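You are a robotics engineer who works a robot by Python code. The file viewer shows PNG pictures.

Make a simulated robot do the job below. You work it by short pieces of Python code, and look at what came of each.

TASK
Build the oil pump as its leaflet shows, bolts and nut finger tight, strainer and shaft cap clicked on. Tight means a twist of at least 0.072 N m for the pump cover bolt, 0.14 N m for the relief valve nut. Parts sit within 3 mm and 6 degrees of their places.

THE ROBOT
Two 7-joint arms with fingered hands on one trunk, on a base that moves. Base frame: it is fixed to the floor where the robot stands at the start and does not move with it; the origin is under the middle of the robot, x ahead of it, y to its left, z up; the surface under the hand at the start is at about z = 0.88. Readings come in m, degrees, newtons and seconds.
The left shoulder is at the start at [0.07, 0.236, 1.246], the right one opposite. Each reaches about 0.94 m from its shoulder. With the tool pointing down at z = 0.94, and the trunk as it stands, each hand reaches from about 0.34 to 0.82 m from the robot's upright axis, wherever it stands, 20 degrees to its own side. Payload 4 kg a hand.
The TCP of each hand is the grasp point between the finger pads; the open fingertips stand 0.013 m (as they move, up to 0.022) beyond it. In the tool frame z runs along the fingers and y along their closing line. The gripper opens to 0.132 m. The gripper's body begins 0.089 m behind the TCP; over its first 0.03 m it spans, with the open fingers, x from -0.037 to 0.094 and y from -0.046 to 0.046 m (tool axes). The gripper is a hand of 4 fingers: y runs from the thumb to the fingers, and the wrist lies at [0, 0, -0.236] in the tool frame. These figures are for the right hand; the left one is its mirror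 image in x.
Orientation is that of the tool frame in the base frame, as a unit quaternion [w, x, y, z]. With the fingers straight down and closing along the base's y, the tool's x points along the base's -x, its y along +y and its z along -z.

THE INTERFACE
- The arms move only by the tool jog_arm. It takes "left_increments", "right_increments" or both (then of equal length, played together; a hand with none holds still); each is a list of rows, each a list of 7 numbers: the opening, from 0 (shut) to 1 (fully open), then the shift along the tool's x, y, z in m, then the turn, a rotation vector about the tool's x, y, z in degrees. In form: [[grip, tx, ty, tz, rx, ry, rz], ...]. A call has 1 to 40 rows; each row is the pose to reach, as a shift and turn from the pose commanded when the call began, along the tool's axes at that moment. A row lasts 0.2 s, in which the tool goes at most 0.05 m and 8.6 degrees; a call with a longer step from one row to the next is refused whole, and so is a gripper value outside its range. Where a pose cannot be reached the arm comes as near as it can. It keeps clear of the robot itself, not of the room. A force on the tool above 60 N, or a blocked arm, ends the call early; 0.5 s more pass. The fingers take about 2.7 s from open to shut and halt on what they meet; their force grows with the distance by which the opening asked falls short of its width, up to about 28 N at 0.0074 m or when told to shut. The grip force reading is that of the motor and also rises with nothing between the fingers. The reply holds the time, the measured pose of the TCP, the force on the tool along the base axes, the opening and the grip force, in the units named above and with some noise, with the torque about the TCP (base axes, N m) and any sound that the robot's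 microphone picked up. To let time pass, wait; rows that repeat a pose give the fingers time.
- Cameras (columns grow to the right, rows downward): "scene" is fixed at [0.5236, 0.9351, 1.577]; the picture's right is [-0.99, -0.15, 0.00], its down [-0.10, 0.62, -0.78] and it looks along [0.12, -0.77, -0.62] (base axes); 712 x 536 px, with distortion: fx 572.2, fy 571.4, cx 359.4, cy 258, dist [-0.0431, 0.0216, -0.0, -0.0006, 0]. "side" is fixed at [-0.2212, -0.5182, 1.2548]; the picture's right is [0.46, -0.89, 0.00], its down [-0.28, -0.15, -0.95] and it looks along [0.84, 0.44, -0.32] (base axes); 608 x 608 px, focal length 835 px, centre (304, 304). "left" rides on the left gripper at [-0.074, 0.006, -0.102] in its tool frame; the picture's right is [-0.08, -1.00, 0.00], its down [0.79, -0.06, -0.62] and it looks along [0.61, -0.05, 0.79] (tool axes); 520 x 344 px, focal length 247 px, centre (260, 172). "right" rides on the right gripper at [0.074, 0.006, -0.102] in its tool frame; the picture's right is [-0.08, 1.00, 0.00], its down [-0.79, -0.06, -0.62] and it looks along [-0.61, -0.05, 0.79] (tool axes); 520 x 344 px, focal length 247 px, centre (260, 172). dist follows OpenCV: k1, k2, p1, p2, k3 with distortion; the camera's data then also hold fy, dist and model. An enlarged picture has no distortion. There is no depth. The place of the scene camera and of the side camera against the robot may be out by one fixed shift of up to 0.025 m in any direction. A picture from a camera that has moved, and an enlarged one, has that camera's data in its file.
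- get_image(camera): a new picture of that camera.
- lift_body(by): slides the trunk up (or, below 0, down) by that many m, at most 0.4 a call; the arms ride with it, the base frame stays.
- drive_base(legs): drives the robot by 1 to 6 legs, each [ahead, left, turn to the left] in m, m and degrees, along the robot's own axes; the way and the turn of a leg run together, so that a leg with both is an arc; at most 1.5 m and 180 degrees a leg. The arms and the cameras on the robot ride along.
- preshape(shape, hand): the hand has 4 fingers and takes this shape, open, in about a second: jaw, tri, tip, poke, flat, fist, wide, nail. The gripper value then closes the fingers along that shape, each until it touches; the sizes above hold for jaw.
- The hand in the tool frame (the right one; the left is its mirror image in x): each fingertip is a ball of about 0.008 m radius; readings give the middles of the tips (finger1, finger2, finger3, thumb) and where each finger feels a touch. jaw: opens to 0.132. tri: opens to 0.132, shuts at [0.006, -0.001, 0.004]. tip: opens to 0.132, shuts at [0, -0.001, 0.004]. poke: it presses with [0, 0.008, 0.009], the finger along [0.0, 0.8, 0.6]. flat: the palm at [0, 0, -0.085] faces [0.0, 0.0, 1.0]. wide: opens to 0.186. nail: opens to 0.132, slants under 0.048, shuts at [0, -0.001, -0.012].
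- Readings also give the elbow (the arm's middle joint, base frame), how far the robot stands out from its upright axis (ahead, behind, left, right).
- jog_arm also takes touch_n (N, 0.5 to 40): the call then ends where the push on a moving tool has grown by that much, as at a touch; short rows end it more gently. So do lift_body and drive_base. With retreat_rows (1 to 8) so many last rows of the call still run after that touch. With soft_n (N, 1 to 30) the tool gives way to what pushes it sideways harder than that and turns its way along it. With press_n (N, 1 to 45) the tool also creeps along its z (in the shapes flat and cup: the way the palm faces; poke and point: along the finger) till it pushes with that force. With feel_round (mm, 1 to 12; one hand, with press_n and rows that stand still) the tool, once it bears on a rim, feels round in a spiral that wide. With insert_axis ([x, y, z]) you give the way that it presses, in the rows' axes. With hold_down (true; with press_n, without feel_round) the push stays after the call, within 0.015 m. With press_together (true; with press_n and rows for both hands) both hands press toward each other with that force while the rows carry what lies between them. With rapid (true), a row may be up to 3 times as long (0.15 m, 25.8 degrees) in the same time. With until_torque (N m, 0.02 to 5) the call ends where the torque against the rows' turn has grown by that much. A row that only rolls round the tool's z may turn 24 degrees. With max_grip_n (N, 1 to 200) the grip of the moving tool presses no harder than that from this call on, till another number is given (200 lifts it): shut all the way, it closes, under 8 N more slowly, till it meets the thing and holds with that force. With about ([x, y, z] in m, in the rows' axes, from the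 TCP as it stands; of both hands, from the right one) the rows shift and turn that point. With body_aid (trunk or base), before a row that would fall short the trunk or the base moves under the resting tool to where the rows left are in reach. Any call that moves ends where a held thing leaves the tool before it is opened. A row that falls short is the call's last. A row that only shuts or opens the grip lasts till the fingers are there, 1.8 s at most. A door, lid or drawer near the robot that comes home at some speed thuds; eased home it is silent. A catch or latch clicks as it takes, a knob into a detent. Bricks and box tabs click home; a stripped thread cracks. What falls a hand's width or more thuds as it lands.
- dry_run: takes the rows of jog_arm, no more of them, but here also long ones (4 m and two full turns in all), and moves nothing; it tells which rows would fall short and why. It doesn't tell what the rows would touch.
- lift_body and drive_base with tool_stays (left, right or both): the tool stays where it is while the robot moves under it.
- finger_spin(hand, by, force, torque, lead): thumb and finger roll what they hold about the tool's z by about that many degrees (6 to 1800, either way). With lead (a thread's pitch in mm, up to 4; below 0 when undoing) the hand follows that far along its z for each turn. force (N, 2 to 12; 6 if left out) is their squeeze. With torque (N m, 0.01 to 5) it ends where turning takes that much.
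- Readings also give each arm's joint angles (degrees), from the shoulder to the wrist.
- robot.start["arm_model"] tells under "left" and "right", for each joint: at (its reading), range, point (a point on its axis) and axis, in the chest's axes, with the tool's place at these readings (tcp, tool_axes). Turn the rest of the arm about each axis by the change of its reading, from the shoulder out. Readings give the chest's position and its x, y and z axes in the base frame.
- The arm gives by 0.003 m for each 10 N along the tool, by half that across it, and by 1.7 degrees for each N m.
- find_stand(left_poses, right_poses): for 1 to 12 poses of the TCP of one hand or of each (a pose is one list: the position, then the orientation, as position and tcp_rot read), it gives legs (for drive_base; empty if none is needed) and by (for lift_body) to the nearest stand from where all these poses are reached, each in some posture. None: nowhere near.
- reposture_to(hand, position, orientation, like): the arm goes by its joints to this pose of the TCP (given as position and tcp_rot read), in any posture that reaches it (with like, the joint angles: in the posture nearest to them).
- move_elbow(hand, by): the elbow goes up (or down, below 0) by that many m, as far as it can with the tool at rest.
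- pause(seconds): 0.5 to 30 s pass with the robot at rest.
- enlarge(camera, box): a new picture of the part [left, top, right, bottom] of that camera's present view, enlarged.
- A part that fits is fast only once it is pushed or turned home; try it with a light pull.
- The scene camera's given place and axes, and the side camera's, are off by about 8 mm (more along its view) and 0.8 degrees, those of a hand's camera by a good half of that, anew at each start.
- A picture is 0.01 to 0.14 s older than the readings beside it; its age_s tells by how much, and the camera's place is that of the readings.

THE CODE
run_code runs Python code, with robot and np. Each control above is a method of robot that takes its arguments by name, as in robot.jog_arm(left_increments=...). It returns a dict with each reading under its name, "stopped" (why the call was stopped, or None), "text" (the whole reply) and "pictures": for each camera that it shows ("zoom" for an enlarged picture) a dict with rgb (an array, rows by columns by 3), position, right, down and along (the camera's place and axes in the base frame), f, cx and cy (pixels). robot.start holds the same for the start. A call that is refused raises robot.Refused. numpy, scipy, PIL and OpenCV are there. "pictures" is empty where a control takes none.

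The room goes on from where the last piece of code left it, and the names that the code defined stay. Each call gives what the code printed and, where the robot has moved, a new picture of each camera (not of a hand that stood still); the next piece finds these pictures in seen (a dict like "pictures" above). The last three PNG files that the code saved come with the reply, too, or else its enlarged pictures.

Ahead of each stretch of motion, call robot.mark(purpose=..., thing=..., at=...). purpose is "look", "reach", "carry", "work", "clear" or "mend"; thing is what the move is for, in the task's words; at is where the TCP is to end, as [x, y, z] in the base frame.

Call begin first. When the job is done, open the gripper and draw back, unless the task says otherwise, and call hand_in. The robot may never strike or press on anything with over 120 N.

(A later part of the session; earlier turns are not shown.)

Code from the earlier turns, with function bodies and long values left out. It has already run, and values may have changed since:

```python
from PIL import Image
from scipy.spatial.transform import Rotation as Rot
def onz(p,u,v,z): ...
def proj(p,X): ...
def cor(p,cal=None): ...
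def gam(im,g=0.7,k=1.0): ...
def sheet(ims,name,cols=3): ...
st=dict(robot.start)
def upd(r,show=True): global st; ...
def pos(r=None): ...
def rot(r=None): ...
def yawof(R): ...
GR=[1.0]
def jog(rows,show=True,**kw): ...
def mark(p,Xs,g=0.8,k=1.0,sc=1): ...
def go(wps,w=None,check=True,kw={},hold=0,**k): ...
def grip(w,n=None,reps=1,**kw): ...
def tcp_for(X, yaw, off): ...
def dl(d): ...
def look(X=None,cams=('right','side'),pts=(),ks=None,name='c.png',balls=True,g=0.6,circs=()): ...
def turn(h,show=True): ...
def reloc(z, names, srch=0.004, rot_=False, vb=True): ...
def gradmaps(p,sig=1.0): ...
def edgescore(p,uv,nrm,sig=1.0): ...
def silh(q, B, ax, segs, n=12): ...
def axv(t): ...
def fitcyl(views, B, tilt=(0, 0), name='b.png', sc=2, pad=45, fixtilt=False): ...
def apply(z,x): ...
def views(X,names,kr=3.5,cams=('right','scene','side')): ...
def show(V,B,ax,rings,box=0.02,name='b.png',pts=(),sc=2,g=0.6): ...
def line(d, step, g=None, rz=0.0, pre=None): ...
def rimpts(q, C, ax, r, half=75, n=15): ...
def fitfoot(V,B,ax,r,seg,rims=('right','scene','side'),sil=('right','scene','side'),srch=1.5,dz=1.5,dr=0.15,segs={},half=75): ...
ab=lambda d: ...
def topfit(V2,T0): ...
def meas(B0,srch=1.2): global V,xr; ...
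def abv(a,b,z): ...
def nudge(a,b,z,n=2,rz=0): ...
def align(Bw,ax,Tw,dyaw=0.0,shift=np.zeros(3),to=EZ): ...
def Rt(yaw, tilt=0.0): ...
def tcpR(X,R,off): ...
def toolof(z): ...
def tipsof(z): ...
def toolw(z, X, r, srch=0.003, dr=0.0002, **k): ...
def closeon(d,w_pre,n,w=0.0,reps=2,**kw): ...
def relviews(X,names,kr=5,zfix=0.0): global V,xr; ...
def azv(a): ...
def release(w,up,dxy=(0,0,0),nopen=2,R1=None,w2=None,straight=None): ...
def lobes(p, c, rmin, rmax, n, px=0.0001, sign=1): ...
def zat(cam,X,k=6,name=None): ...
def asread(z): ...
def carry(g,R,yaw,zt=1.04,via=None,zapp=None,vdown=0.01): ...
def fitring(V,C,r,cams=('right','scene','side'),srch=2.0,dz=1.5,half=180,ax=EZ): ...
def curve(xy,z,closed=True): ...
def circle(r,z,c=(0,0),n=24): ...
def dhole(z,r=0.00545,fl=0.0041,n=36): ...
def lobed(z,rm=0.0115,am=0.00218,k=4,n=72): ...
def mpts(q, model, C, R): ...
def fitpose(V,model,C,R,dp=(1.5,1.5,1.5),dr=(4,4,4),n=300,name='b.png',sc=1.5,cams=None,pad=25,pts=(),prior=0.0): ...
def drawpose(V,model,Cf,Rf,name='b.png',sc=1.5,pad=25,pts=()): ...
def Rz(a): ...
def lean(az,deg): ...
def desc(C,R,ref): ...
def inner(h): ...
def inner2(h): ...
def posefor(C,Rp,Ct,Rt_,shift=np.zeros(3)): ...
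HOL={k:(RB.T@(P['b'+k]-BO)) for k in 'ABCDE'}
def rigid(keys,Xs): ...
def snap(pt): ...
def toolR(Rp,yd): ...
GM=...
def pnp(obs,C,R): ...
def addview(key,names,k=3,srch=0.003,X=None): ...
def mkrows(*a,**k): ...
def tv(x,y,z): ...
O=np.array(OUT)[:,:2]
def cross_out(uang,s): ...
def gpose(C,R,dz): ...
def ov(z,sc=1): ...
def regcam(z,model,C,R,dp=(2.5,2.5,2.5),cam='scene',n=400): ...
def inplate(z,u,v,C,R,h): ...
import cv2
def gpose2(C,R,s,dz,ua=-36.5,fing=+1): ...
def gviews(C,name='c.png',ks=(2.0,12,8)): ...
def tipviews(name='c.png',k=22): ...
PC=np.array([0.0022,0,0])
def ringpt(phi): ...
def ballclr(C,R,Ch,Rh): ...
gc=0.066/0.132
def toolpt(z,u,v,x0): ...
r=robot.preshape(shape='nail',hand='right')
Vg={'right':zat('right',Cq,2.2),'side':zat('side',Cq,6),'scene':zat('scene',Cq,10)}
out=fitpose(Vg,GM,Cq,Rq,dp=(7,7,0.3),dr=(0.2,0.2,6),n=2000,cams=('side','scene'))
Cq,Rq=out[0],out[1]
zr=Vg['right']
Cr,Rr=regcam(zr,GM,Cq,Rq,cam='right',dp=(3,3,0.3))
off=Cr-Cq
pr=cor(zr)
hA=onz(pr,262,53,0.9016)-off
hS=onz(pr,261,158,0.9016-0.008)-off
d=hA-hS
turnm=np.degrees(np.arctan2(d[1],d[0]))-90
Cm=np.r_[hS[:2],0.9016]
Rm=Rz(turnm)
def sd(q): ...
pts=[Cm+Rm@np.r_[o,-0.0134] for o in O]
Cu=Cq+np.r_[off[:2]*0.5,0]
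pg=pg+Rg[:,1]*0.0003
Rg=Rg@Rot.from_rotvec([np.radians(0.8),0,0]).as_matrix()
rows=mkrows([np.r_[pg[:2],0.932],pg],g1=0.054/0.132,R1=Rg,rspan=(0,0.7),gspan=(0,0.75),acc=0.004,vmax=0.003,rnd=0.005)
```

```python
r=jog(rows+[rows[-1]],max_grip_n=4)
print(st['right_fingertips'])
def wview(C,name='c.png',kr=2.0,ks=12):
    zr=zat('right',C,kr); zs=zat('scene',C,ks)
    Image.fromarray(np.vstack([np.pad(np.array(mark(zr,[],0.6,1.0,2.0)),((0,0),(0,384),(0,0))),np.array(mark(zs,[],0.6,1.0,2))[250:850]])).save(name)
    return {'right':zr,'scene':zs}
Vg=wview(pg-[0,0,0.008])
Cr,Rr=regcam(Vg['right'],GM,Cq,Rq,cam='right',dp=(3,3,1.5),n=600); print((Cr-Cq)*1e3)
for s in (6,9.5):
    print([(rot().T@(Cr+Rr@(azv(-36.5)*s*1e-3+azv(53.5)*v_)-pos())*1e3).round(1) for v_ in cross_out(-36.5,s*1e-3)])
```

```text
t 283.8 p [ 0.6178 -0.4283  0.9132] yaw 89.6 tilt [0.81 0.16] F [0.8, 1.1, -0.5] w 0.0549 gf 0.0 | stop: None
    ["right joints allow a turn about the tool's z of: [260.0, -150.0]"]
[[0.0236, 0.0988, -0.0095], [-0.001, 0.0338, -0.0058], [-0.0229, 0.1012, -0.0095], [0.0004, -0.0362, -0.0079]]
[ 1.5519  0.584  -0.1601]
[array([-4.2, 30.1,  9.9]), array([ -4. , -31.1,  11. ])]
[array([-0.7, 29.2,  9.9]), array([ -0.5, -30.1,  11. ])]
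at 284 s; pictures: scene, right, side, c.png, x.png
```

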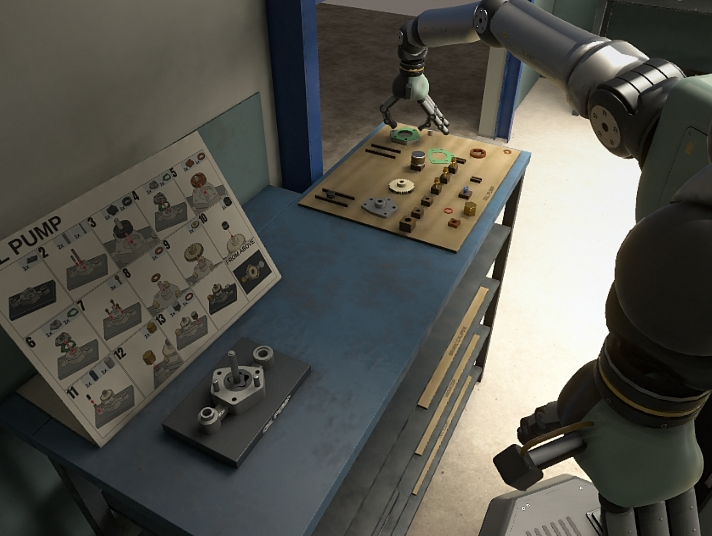

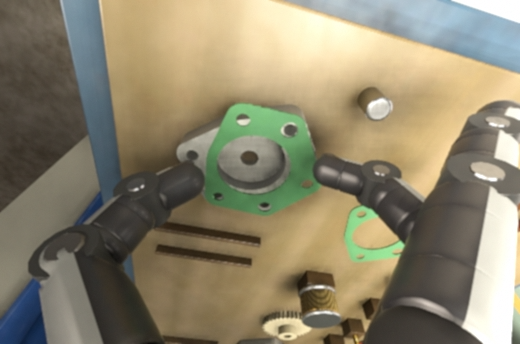

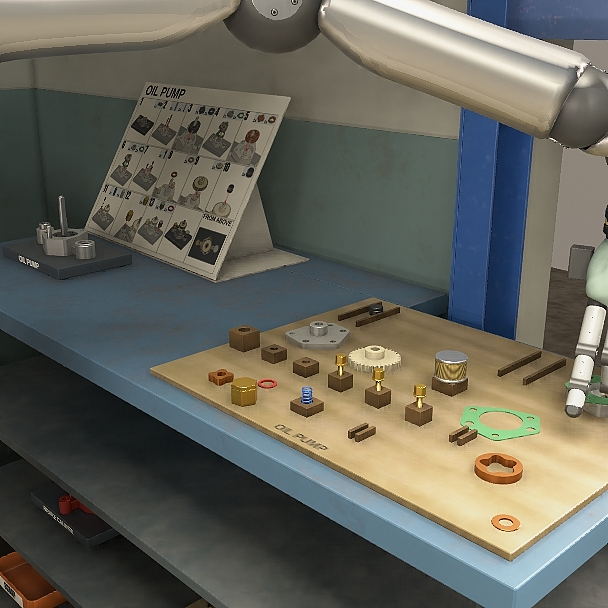

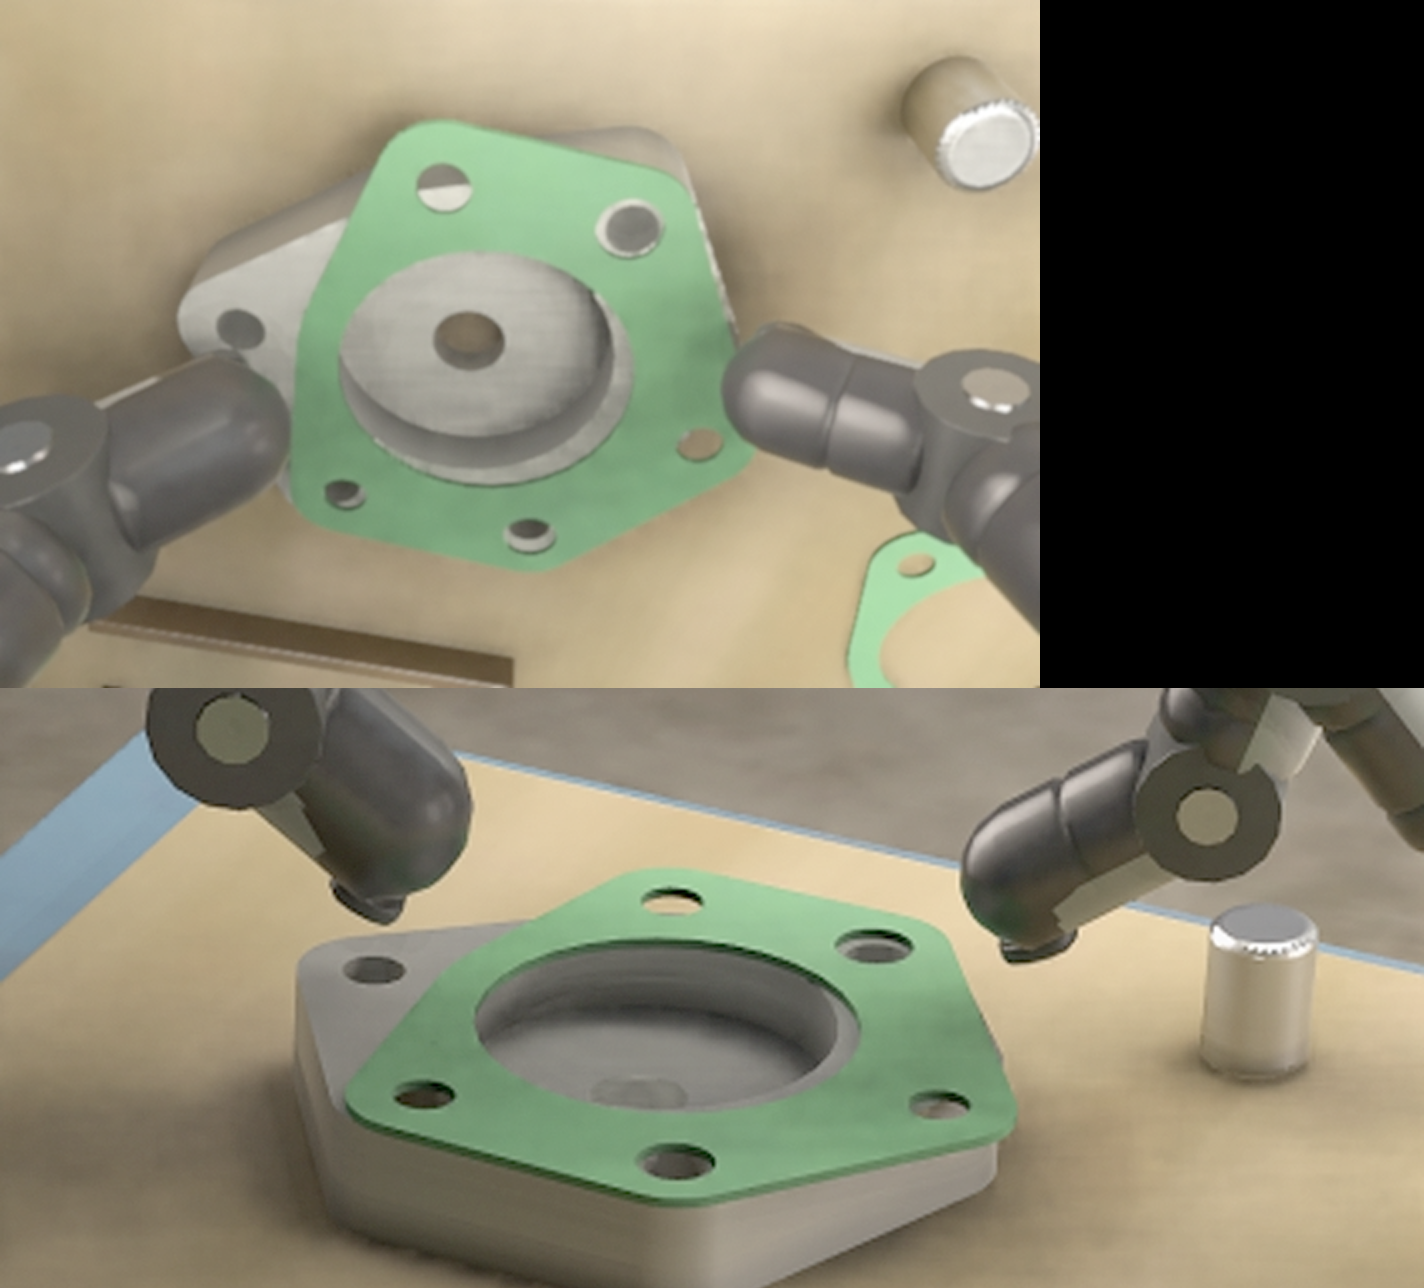

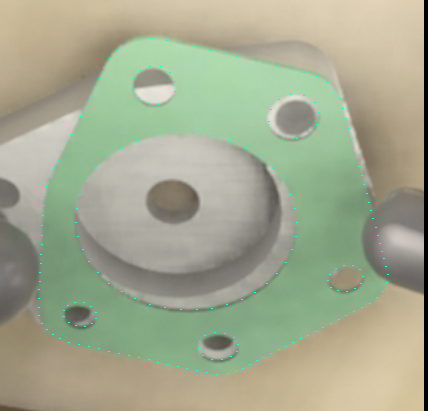

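```python
zs=Vg['scene']; Cs,Rs=regcam(zs,GM,Cq,Rq,dp=(1.5,1.5,0.3)); ps=cor(zs)
def s2(X): u=proj(ps,X)*2; return np.round([u[0],u[1]-250+688])
for v_,nm in ((-0.0365,'finger'),(0.0312,'thumb')):
    X=Cs+Rs@(azv(-36.5)*0.006+azv(53.5)*v_); print(nm,s2(X),s2(X+[0,0,0.005]))
```

```text
finger [1019. 1032.] [1022.  990.]
thumb [400. 988.] [402. 946.]
at 284 s; pictures: x.png
```

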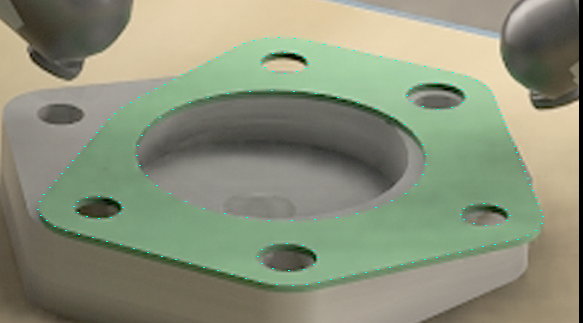

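```python
g=GR[0]
rows=[[g,0,0.0005,0.003,0.5,0,0],[g,0,0.0008,0.0055,1,0,0],[g,0,0.0008,0.0075,1,0,0]]+[[g,0,0.0008,z_,1,0,0] for z_ in (0.009,0.0105,0.012)]
r=jog(rows,touch_n=2.5)
print(st['right_fingertips'],st.get('right_touch'))
Xw=pg-[0,0,0.008]
Vg=wview(Xw)
```

```text
t 286.0 p [ 0.6159 -0.4297  0.9012] yaw 89.7 tilt [ 1.94 -0.01] F [0.2, 0.3, 0.7] w 0.054 gf 0.0 | stop: stopped in row 6 (right hand): the force on the tool changed by as much as was asked; the commanded pose now lies on the row's line, as far along as the tool got
    ["right joints allow a turn about the tool's z of: [260.0, -140.0]", "stopped in row 6 (right hand): the force on the tool changed by as much as was asked; the commanded pose now lies on the row's line, as far along as the tool got"]
[[0.0236, 0.0988, -0.0095], [0.0007, 0.0348, -0.0066], [-0.0229, 0.1011, -0.0101], [-0.0003, -0.0357, -0.0082]] None
at 286 s; pictures: scene, right, side, c.png
```

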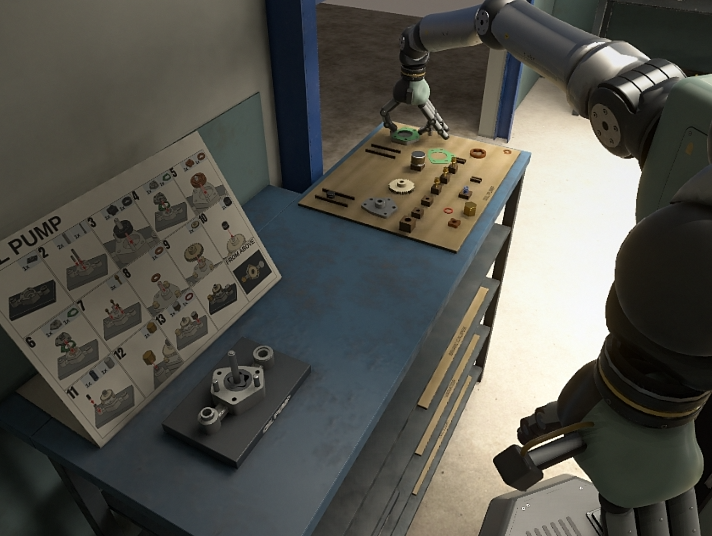

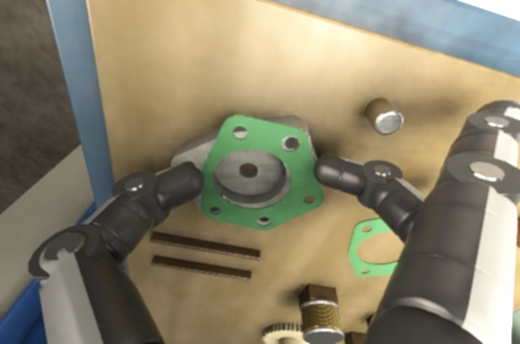

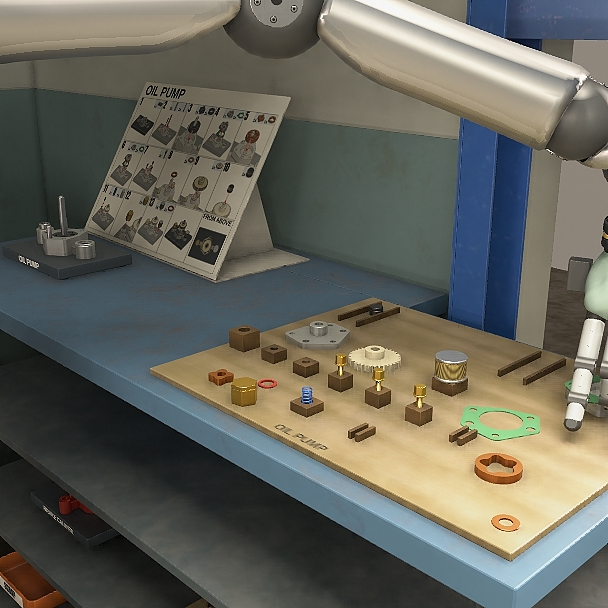

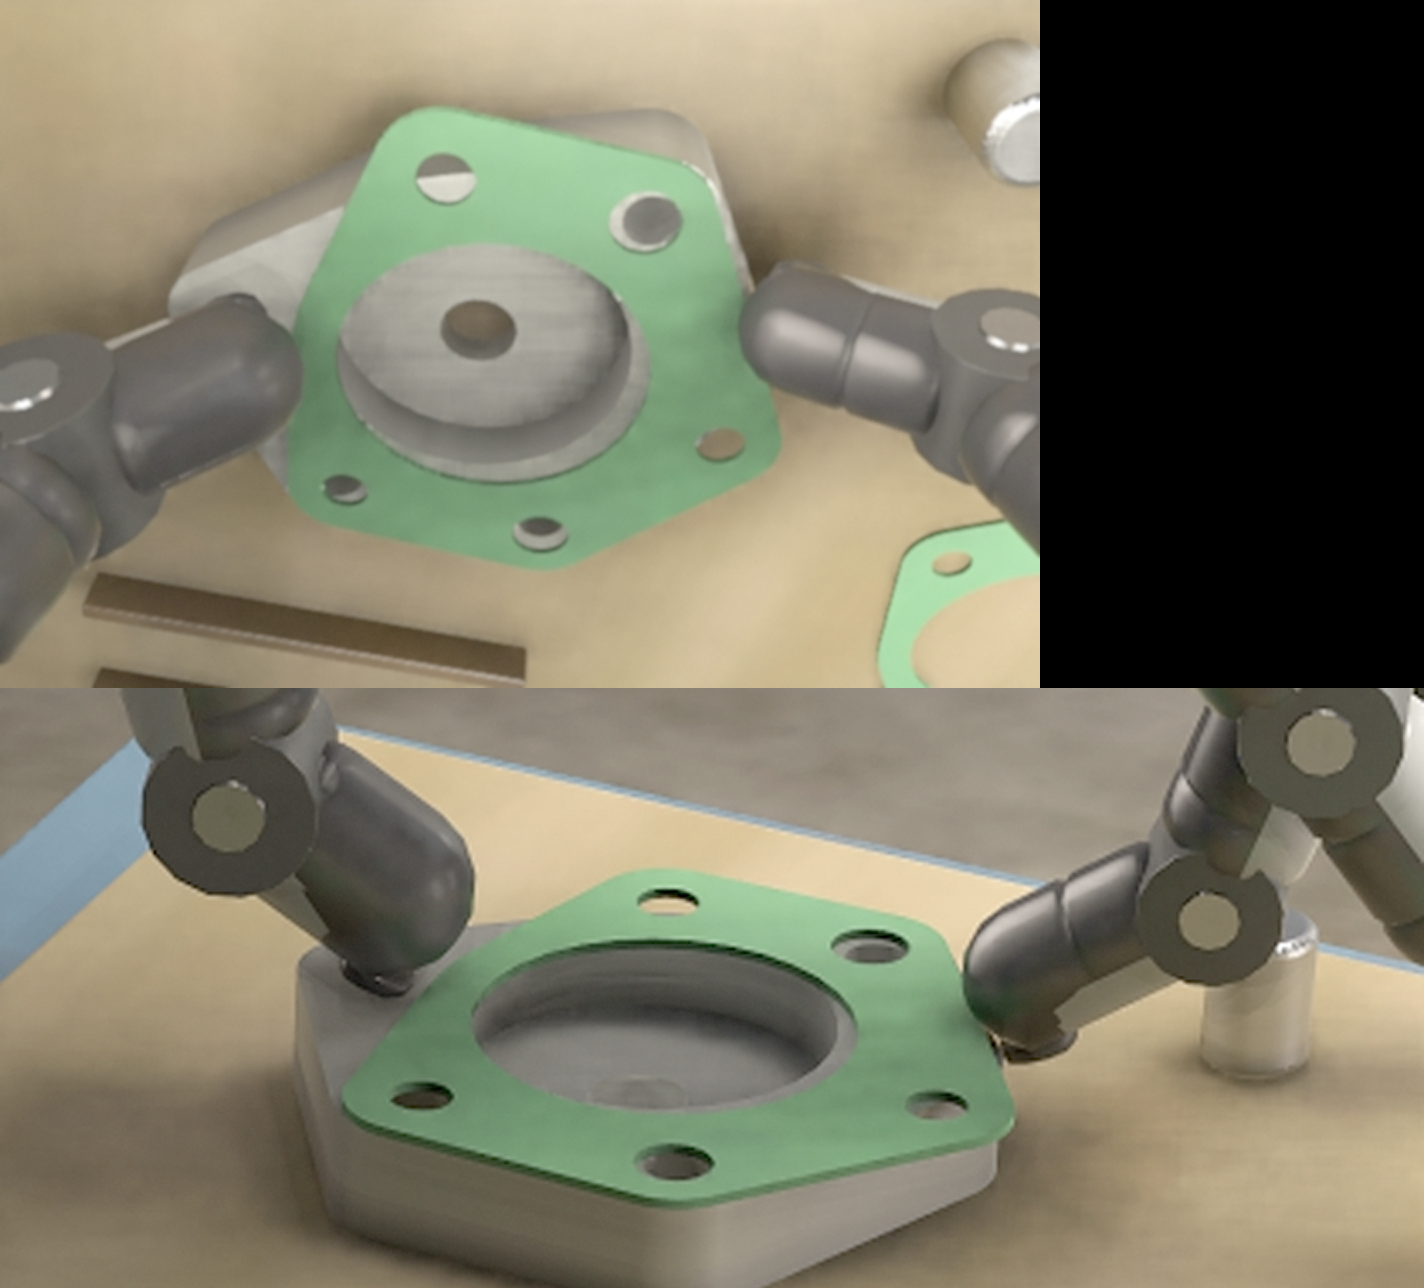

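```python
r=jog([[g,0,0,0,-0.4,0,0],[g,0,0,0,-0.7,0,0],[g,0,0,0,-0.7,0,0]],press_n=3,about=[0,-0.035,0.002])
gc=0.042/0.132
r=jog([[gc,0,0,0,0,0,0]]*2,press_n=3,max_grip_n=3.5)
print(st['right_fingertips'],st.get('right_touch'))
Vg=wview(Xw)
```

```text
t 286.7 p [ 0.6164 -0.4302  0.9014] yaw 89.7 tilt [ 1.54 -0.25] F [0.7, -0.3, 3.8] w 0.0538 gf 0.1 | stop: None
    ['right_touch: [-, -, -, [-0.0001, -0.0326, 0.0021]]', "right joints allow a turn about the tool's z of: [260.0, -140.0]"]
t 287.6 p [ 0.6158 -0.4295  0.8993] yaw 89.7 tilt [ 1.3  -0.17] F [0.4, 0.6, 0.2] w 0.0501 gf 3.0 | stop: None
    ['left_mean force: [-0.07, -0.11, 0.17]', 'right_mean force: [-0.31, -0.36, 0.6]', "right joints allow a turn about the tool's z of: [260.0, -140.0]"]
[[0.0227, 0.0996, -0.0105], [0.0003, 0.0323, -0.0104], [-0.0231, 0.0993, -0.0088], [-0.0005, -0.0326, -0.0115]] None
at 288 s; pictures: scene, right, side, c.png
```

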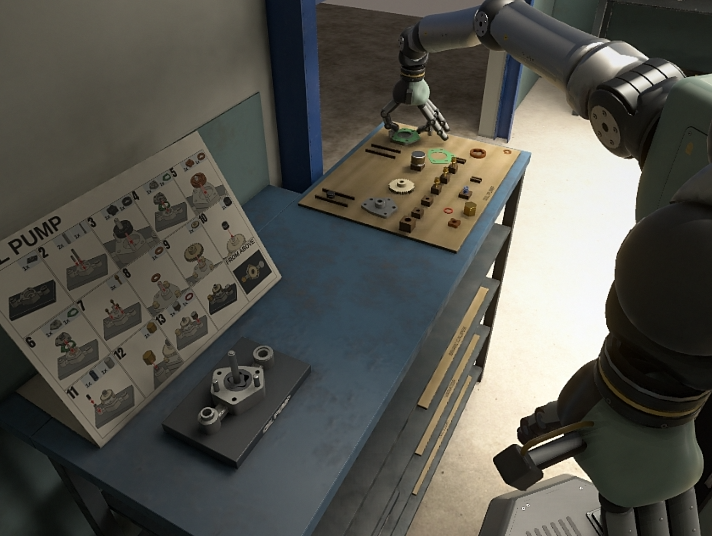

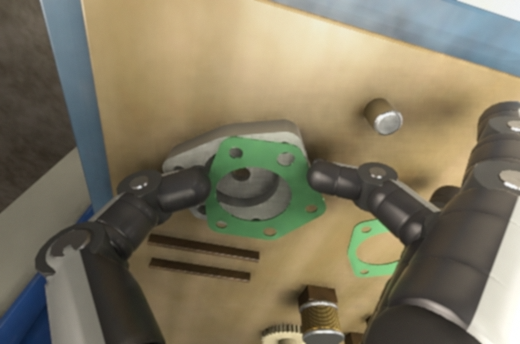

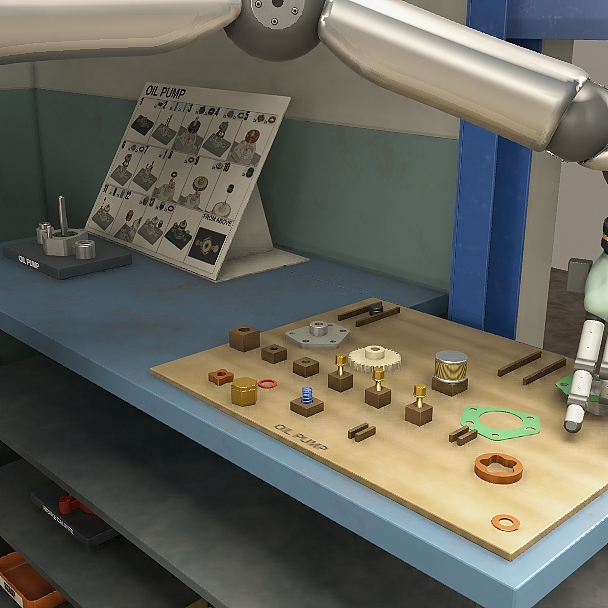

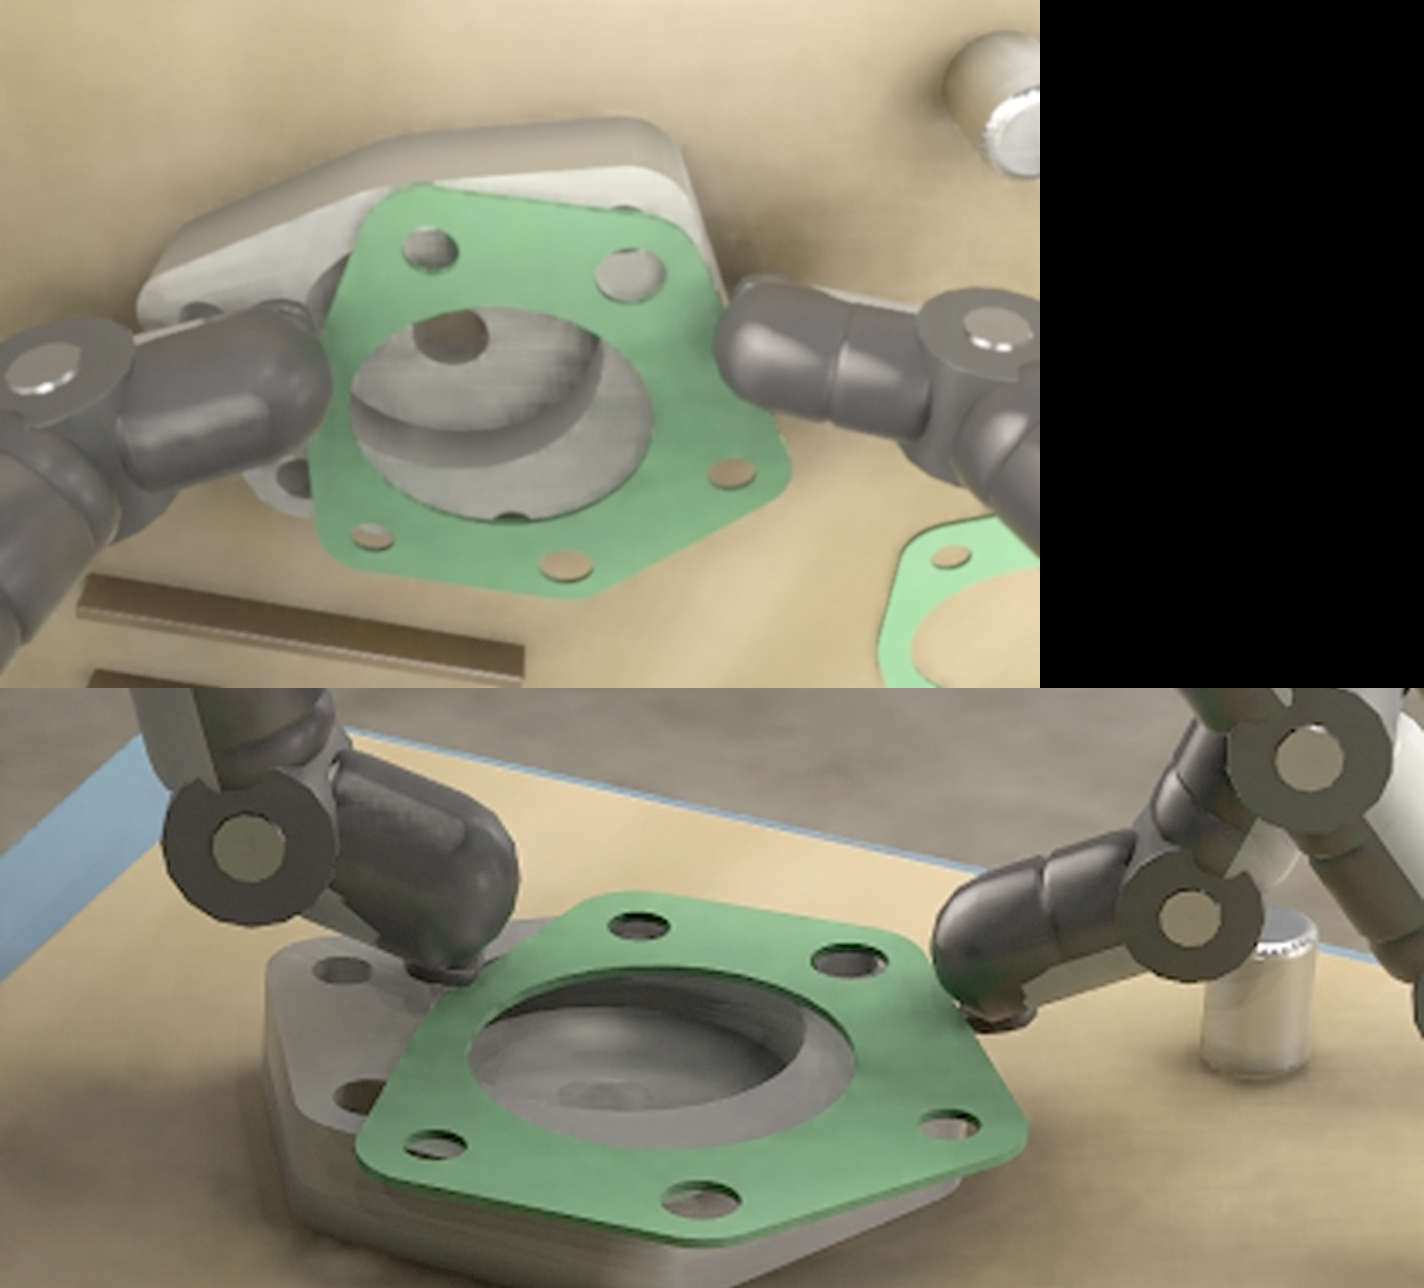

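```python
C0=Cq+np.array([0.001,0.010,0]); R0=Rz(310)
Vg={'right':zat('right',C0,2.0),'side':zat('side',C0,6),'scene':zat('scene',C0,12)}
out=fitpose(Vg,GM,C0,R0,dp=(4,4,0.5),dr=(0.5,0.5,5),n=1500,cams=('right','scene'))
Cq,Rq=out[0],out[1]; print(Cq); desc(Cq,Rq,Cm)
Cs,Rs=regcam(Vg['scene'],GM,Cq,Rq,dp=(2,2,0.2)); Cr,Rr=regcam(Vg['right'],GM,Cq,Rq,cam='right',dp=(2,2,0.2)); print((Cs-Cq)*1e3,(Cr-Cq)*1e3)
# hinge geometry
E_=np.array(HOL['E'])[:2]; C_=np.array(HOL['C'])[:2]; print(E_,C_)
def r2(a): a=np.radians(a); return np.array([[np.cos(a),-np.sin(a)],[np.sin(a),np.cos(a)]])
I_,O_=ringpt(177); print(I_,O_,np.linalg.norm(O_-I_))
for th in (-27,-28.5,-29.5,-31):
    S=E_+r2(-th)@(-E_); q=S-PC[:2]; D=E_+r2(-th)@(C_-E_)
    print(th,'|q|',round(np.linalg.norm(q)*1e3,1),'along',round(q@azv(177)[:2]*1e3,1),'perp',round(q@azv(87)[:2]*1e3,1),'dowelC',(D*1e3).round(1),'inside',round(sd(D),1),'from P',round(np.linalg.norm(D-PC[:2])*1e3,1))
```

```text
[ 0.6189 -0.4102  0.9034]
at [-7.94  8.81  1.83] lean 1.4 toward 64 turn 311.9
[-0.0879  0.394   0.1879] [0.8859 0.0779 0.2901]
[-0.026   0.0159] [ 0.0082 -0.0301]
[-0.0188  0.0011  0.    ] [-0.0355  0.002   0.    ] 0.01678488750226784
-27 |q| 13.7 along -1.5 perp 13.6 dowelC [25.4 -9.5] inside 8.7 from P 25.0
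-28.5 |q| 14.5 along -1.5 perp 14.4 dowelC [26.  -8.2] inside 7.6 from P 25.2
-29.5 |q| 15.0 along -1.5 perp 15.0 dowelC [26.4 -7.3] inside 6.9 from P 25.3
-31 |q| 15.8 along -1.5 perp 15.8 dowelC [27.  -5.9] inside 5.9 from P 25.5
at 288 s; pictures: b.png, x.png
```

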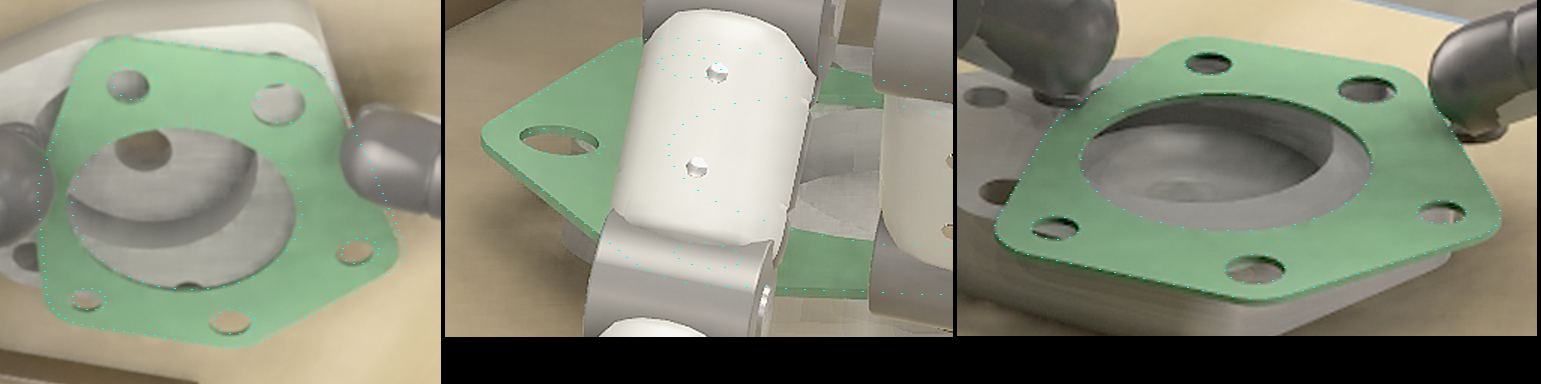

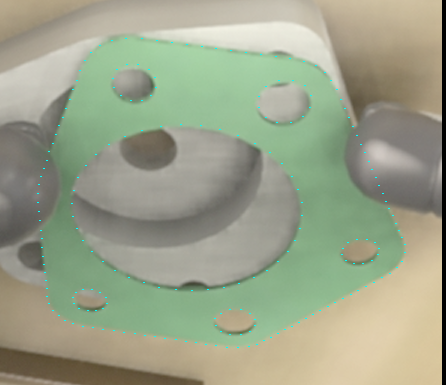

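```python
Cq=np.r_[Cq[:2],0.9031]; Rq=Rz(311.9)
Xw=Cq+Rq@((I_+O_)/2)
yw=311.9+177+90-360
pg=Xw+Rt(yw)[:,1]*0.0008; pg[2]=0.9085
robot.mark(purpose="mend",thing="gasket",at=list(map(float,pg)))
r=jog([[0.055/0.132,0,0,-0.002,0,0,0],[0.055/0.132,0,0,-0.008,0,0,0]],max_grip_n=4)
p=pos()
r=go([p+[0,0,0.016],np.r_[pg[:2],0.921],pg],w=0.018,R1=Rt(yw,0),yaw=yw,rspan=(0.1,0.85),gspan=(0.15,0.7),rnd=0.01)
print(st['right_fingertips'])
Vg=gviews(Xw,ks=(3,14,9))
```

```text
t 289.2 p [ 0.6155 -0.4291  0.9081] yaw 89.7 tilt [ 1.22 -0.08] F [0.3, -0.7, -0.4] w 0.0545 gf 0.1 | stop: None
    ["right joints allow a turn about the tool's z of: [260.0, -140.0]"]
t 293.6 p [ 0.6027 -0.3892  0.9076] yaw -141.2 tilt [-0.11  0.32] F [-0.4, 0.2, 0.3] w 0.0181 gf 0.1 | stop: None
    ["right joints allow a turn about the tool's z of: [360.0, -40.0]"]
[[0.0225, 0.1015, -0.0109], [0.0, 0.0164, -0.012], [-0.0224, 0.0996, -0.0092], [0.0001, -0.0196, -0.0135]]
Traceback (most recent call last):
  File "code156", line 11, in <module>
    Vg=gviews(Xw,ks=(3,14,9))
  File "code113", line 6, in gviews
    zr=zat('right',C,ks[0]); zs=zat('scene',C,ks[1]); zd=zat('side',C,ks[2])
                                ~~~^^^^^^^^^^^^^^^^^
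  File "code65", line 2, in zat
    if cam in('scene','side'): p=S[cam]
                                 ~^^^^^
IndexError: only integers, slices (`:`), ellipsis (`...`), numpy.newaxis (`None`) and integer or boolean arrays are valid indices
at 294 s; pictures: scene, right, side, 824_zoom.png
```

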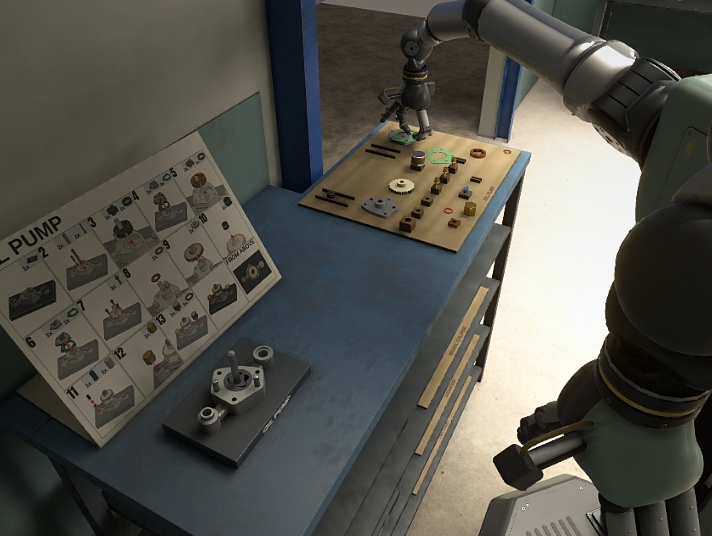

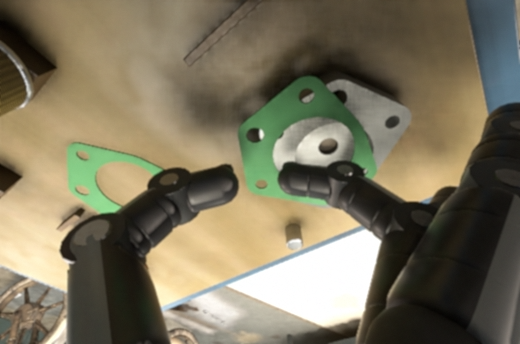

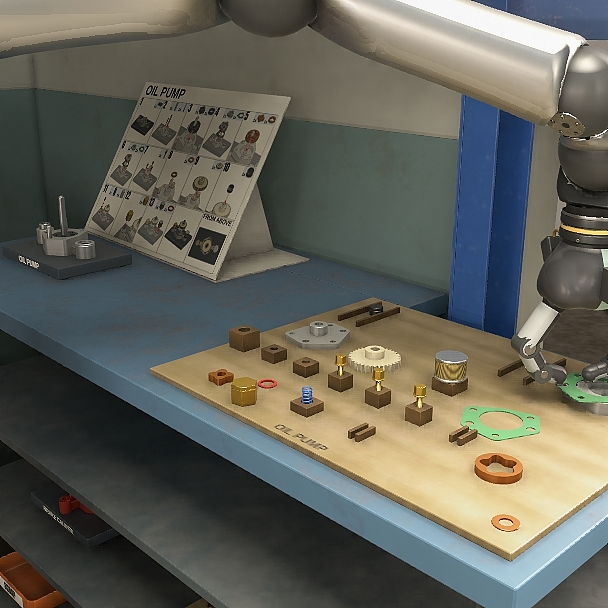

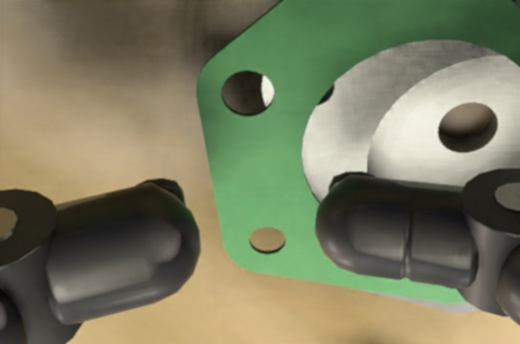

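```python
import dis,types
def gl(code):
    s=set()
    for ins in dis.get_instructions(code):
        if ins.opname=='LOAD_GLOBAL': s.add(ins.argval)
    for c in code.co_consts:
        if isinstance(c,types.CodeType): s|=gl(c)
    return s
import builtins
used={}
for n,f in list(globals().items()):
    if isinstance(f,types.FunctionType) and f.__globals__ is globals():
        for k in gl(f.__code__):
            if not hasattr(builtins,k) and not isinstance(globals().get(k),(types.FunctionType,types.ModuleType,type)): used.setdefault(k,[]).append(n)
for k,v_ in used.items(): print(k,type(globals().get(k)).__name__,v_[:8])
dis.dis(zat)
```

```text
list ['res', 'bundle']
planes list ['res']
names list ['res']
OB dict ['res', 'bundle', 'addview']
Z dict ['res', 'bundle', 'extra', 'addview']
AM dict ['fk', 'ik', 'sols', 'sample']
rng Generator ['sols', 'sample', 'fitpose']
el ndarray ['mp', 'grid']
T ndarray ['mp', 'grid']
mg ndarray ['mp', 'grid']
TG dict ['score']
ea ndarray ['score', 'vline', 'ab', 'abv']
eb ndarray ['score', 'vline', 'ab', 'abv']
ps dict ['s2']
A0 ndarray ['panel']
ey ndarray ['panel']
Wl float64 ['panel']
ex ndarray ['panel']
Hl float64 ['panel']
EX ndarray ['top', 'fitc', 'lobes']
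EY ndarray ['top', 'fitc', 'lobes']
LOG list ['upd']
H str ['pos', 'rot', 'brief', 'jog', 'dry', 'tips']
GR list ['jog', 'line', 'nudge', 'release', 'closeon', '_mk']
EZ ndarray ['ball', 'topfit', 'meas', 'abv', 'mpts', 'lean', 'desc']
O ndarray ['sd', 'cross_out', 'ov', 'ringpt', 'ballclr']
P dict ['bundle', 'reloc', 'meas', 'addview']
PLANES list ['bundle']
FIX list ['extra']
RAD dict ['reloc', 'addview']
BC ndarray ['views', 'meas', 'relviews']
V dict ['meas', 'relviews']
xr ndarray ['meas', 'relviews']
MA ndarray ['toolof']
MP ndarray ['toolof']
HB int ['carry']
HOL dict ['rigid']
o ndarray ['snap']
GP ndarray ['gpose']
GY ndarray ['gpose']
Cq ndarray ['ov']
Rq ndarray ['ov']
PC ndarray ['ringpt']
PE ndarray ['ballclr']
PD ndarray ['ballclr']
PBC ndarray ['ballclr']
   1            RESUME                   0

   2            LOAD_FAST                0 (cam)
                LOAD_CONST               1 (('scene', 'side'))
                CONTAINS_OP              0
                POP_JUMP_IF_FALSE       10 (to L1)
                LOAD_GLOBAL              0 (S)
                LOAD_FAST                0 (cam)
                BINARY_SUBSCR
                STORE_FAST               4 (p)
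                JUMP_FORWARD            20 (to L2)

   3    L1:     LOAD_GLOBAL              3 (asread + NULL)
                LOAD_GLOBAL              5 (cur + NULL)
                LOAD_FAST                0 (cam)
                CALL                     1
                CALL                     1
                STORE_FAST               4 (p)

   4    L2:     LOAD_GLOBAL              7 (proj + NULL)
                LOAD_GLOBAL              9 (cor + NULL)
                LOAD_FAST                4 (p)
                CALL                     1
                LOAD_FAST                1 (X)
                CALL                     2
                UNPACK_SEQUENCE          2
                STORE_FAST_STORE_FAST   86 (u, v)
                LOAD_FAST                4 (p)
                LOAD_CONST               2 ('rgb')
                BINARY_SUBSCR
                LOAD_ATTR               10 (shape)
                LOAD_CONST               0 (None)
                LOAD_CONST               3 (2)
                BINARY_SLICE
                UNPACK_SEQUENCE          2
                STORE_FAST_STORE_FAST  120 (Hh, W)

   5            LOAD_FAST_LOAD_FAST    130 (W, k)
                BINARY_OP               11 (/)
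                LOAD_CONST               3 (2)
                BINARY_OP               11 (/)
                STORE_FAST_LOAD_FAST   151 (w, Hh)
                LOAD_FAST                2 (k)
                BINARY_OP               11 (/)
                LOAD_CONST               3 (2)
                BINARY_OP               11 (/)
                STORE_FAST              10 (h)

   6            LOAD_GLOBAL             13 (min + NULL)
                LOAD_GLOBAL             15 (max + NULL)
                LOAD_FAST_LOAD_FAST     89 (u, w)
                CALL                     2
                LOAD_FAST_LOAD_FAST    137 (W, w)
                BINARY_OP               10 (-)
                CALL                     2
                STORE_FAST               5 (u)
                LOAD_GLOBAL             13 (min + NULL)
                LOAD_GLOBAL             15 (max + NULL)
                LOAD_FAST_LOAD_FAST    106 (v, h)
                CALL                     2
                LOAD_FAST_LOAD_FAST    122 (Hh, h)
                BINARY_OP               10 (-)
                CALL                     2
                STORE_FAST               6 (v)

   7            LOAD_GLOBAL             16 (robot)
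                LOAD_ATTR               19 (enlarge + NULL|self)
                LOAD_FAST                0 (cam)
                LOAD_GLOBAL             21 (float + NULL)
                LOAD_FAST_LOAD_FAST     89 (u, w)
                BINARY_OP               10 (-)
                CALL                     1
                LOAD_GLOBAL             21 (float + NULL)
                LOAD_FAST_LOAD_FAST    106 (v, h)
                BINARY_OP               10 (-)
                CALL                     1
                LOAD_GLOBAL             21 (float + NULL)
                LOAD_FAST_LOAD_FAST     89 (u, w)
                BINARY_OP                0 (+)
                CALL                     1
                LOAD_GLOBAL             21 (float + NULL)
                LOAD_FAST_LOAD_FAST    106 (v, h)
                BINARY_OP                0 (+)
                CALL                     1
                BUILD_LIST               4
                LOAD_CONST               4 (('camera', 'box'))
                CALL_KW                  2
                LOAD_CONST               5 ('pictures')
                BINARY_SUBSCR
                LOAD_CONST               6 ('zoom')
                BINARY_SUBSCR
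                STORE_FAST_LOAD_FAST   176 (z, cam)
                LOAD_FAST               11 (z)
                LOAD_CONST               7 ('cam')
                STORE_SUBSCR

   8            LOAD_GLOBAL             22 (st)
                LOAD_ATTR               25 (items + NULL|self)
                CALL                     0
                GET_ITER
                LOAD_FAST_AND_CLEAR     12 (a)
                LOAD_FAST_AND_CLEAR     13 (b)
                SWAP                     3
        L3:     BUILD_MAP                0
                SWAP                     2
                GET_ITER
        L4:     FOR_ITER                15 (to L7)
                UNPACK_SEQUENCE          2
                STORE_FAST_STORE_FAST  205 (a, b)
                LOAD_FAST               12 (a)
                LOAD_CONST               8 (('pictures', 'text'))
                CONTAINS_OP              1
        L5:     POP_JUMP_IF_TRUE         2 (to L6)
                JUMP_BACKWARD           13 (to L4)
        L6:     LOAD_FAST_LOAD_FAST    205 (a, b)
                MAP_ADD                  2
                JUMP_BACKWARD           17 (to L4)
        L7:     END_FOR
                POP_TOP
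        L8:     SWAP                     3
                STORE_FAST              13 (b)
                STORE_FAST              12 (a)
                LOAD_FAST               11 (z)
                LOAD_CONST               9 ('st')
                STORE_SUBSCR

   9            LOAD_FAST                0 (cam)
                LOAD_CONST              10 ('right')
                COMPARE_OP              88 (bool(==))
                POP_JUMP_IF_FALSE       11 (to L9)
                LOAD_GLOBAL              3 (asread + NULL)
                LOAD_FAST               11 (z)
                CALL                     1
                STORE_FAST              11 (z)

  10    L9:     LOAD_FAST                3 (name)
                TO_BOOL
                POP_JUMP_IF_FALSE       11 (to L10)
                LOAD_GLOBAL             27 (save + NULL)
                LOAD_FAST_LOAD_FAST    179 (z, name)
                CALL                     2
                POP_TOP

  11   L10:     LOAD_FAST               11 (z)
                RETURN_VALUE

  --   L11:     SWAP                     2
                POP_TOP

   8            SWAP                     3
                STORE_FAST              13 (b)
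                STORE_FAST              12 (a)
                RERAISE                  0
ExceptionTable:
  L3 to L5 -> L11 [3]
  L6 to L8 -> L11 [3]
at 294 s; pictures: none, as the robot has not moved
```

```python
print({k:v_ for k,v_ in used.items() if k in ('S','CAL','st','D','q','O')})
S={}
for c in ('scene','side','left','right'):
    if c in robot.start['pictures']:
        S[c]=dict(robot.start['pictures'][c]); S[c]['cam']=c
print(S['scene'].keys())
Vg=gviews(Xw,ks=(3,14,9))
Cr,Rr=regcam(zat('right',Cq,1.8),GM,Cq,Rq,cam='right',dp=(3,3,0.5),n=600); print((Cr-Cq)*1e3)
for nm,X in (('I',I_),('O',O_)):
    print(nm,(rot().T@(Cr+Rr@X-pos())*1e3).round(1),(rot().T@(Cq+Rq@X-pos())*1e3).round(1))
```

```text
{'st': ['zat', 'pos', 'rot', 'basepose', 'tips'], 'S': ['zat', 'res', 'bundle'], 'CAL': ['cor', 'bundle'], 'O': ['sd', 'cross_out', 'ov', 'ringpt', 'ballclr']}
dict_keys(['position', 'right', 'down', 'along', 'f', 'cx', 'cy', 'fy', 'dist', 'model', 'age_s', 'rgb', 'cam'])
[ 1.0873  1.6863 -0.1504]
I [1.  7.1 4.6] [-0.5  7.7  4.5]
O [ 0.6 -9.7  4.7] [-0.5 -9.1  4.6]
at 294 s; pictures: c.png, x.png
```

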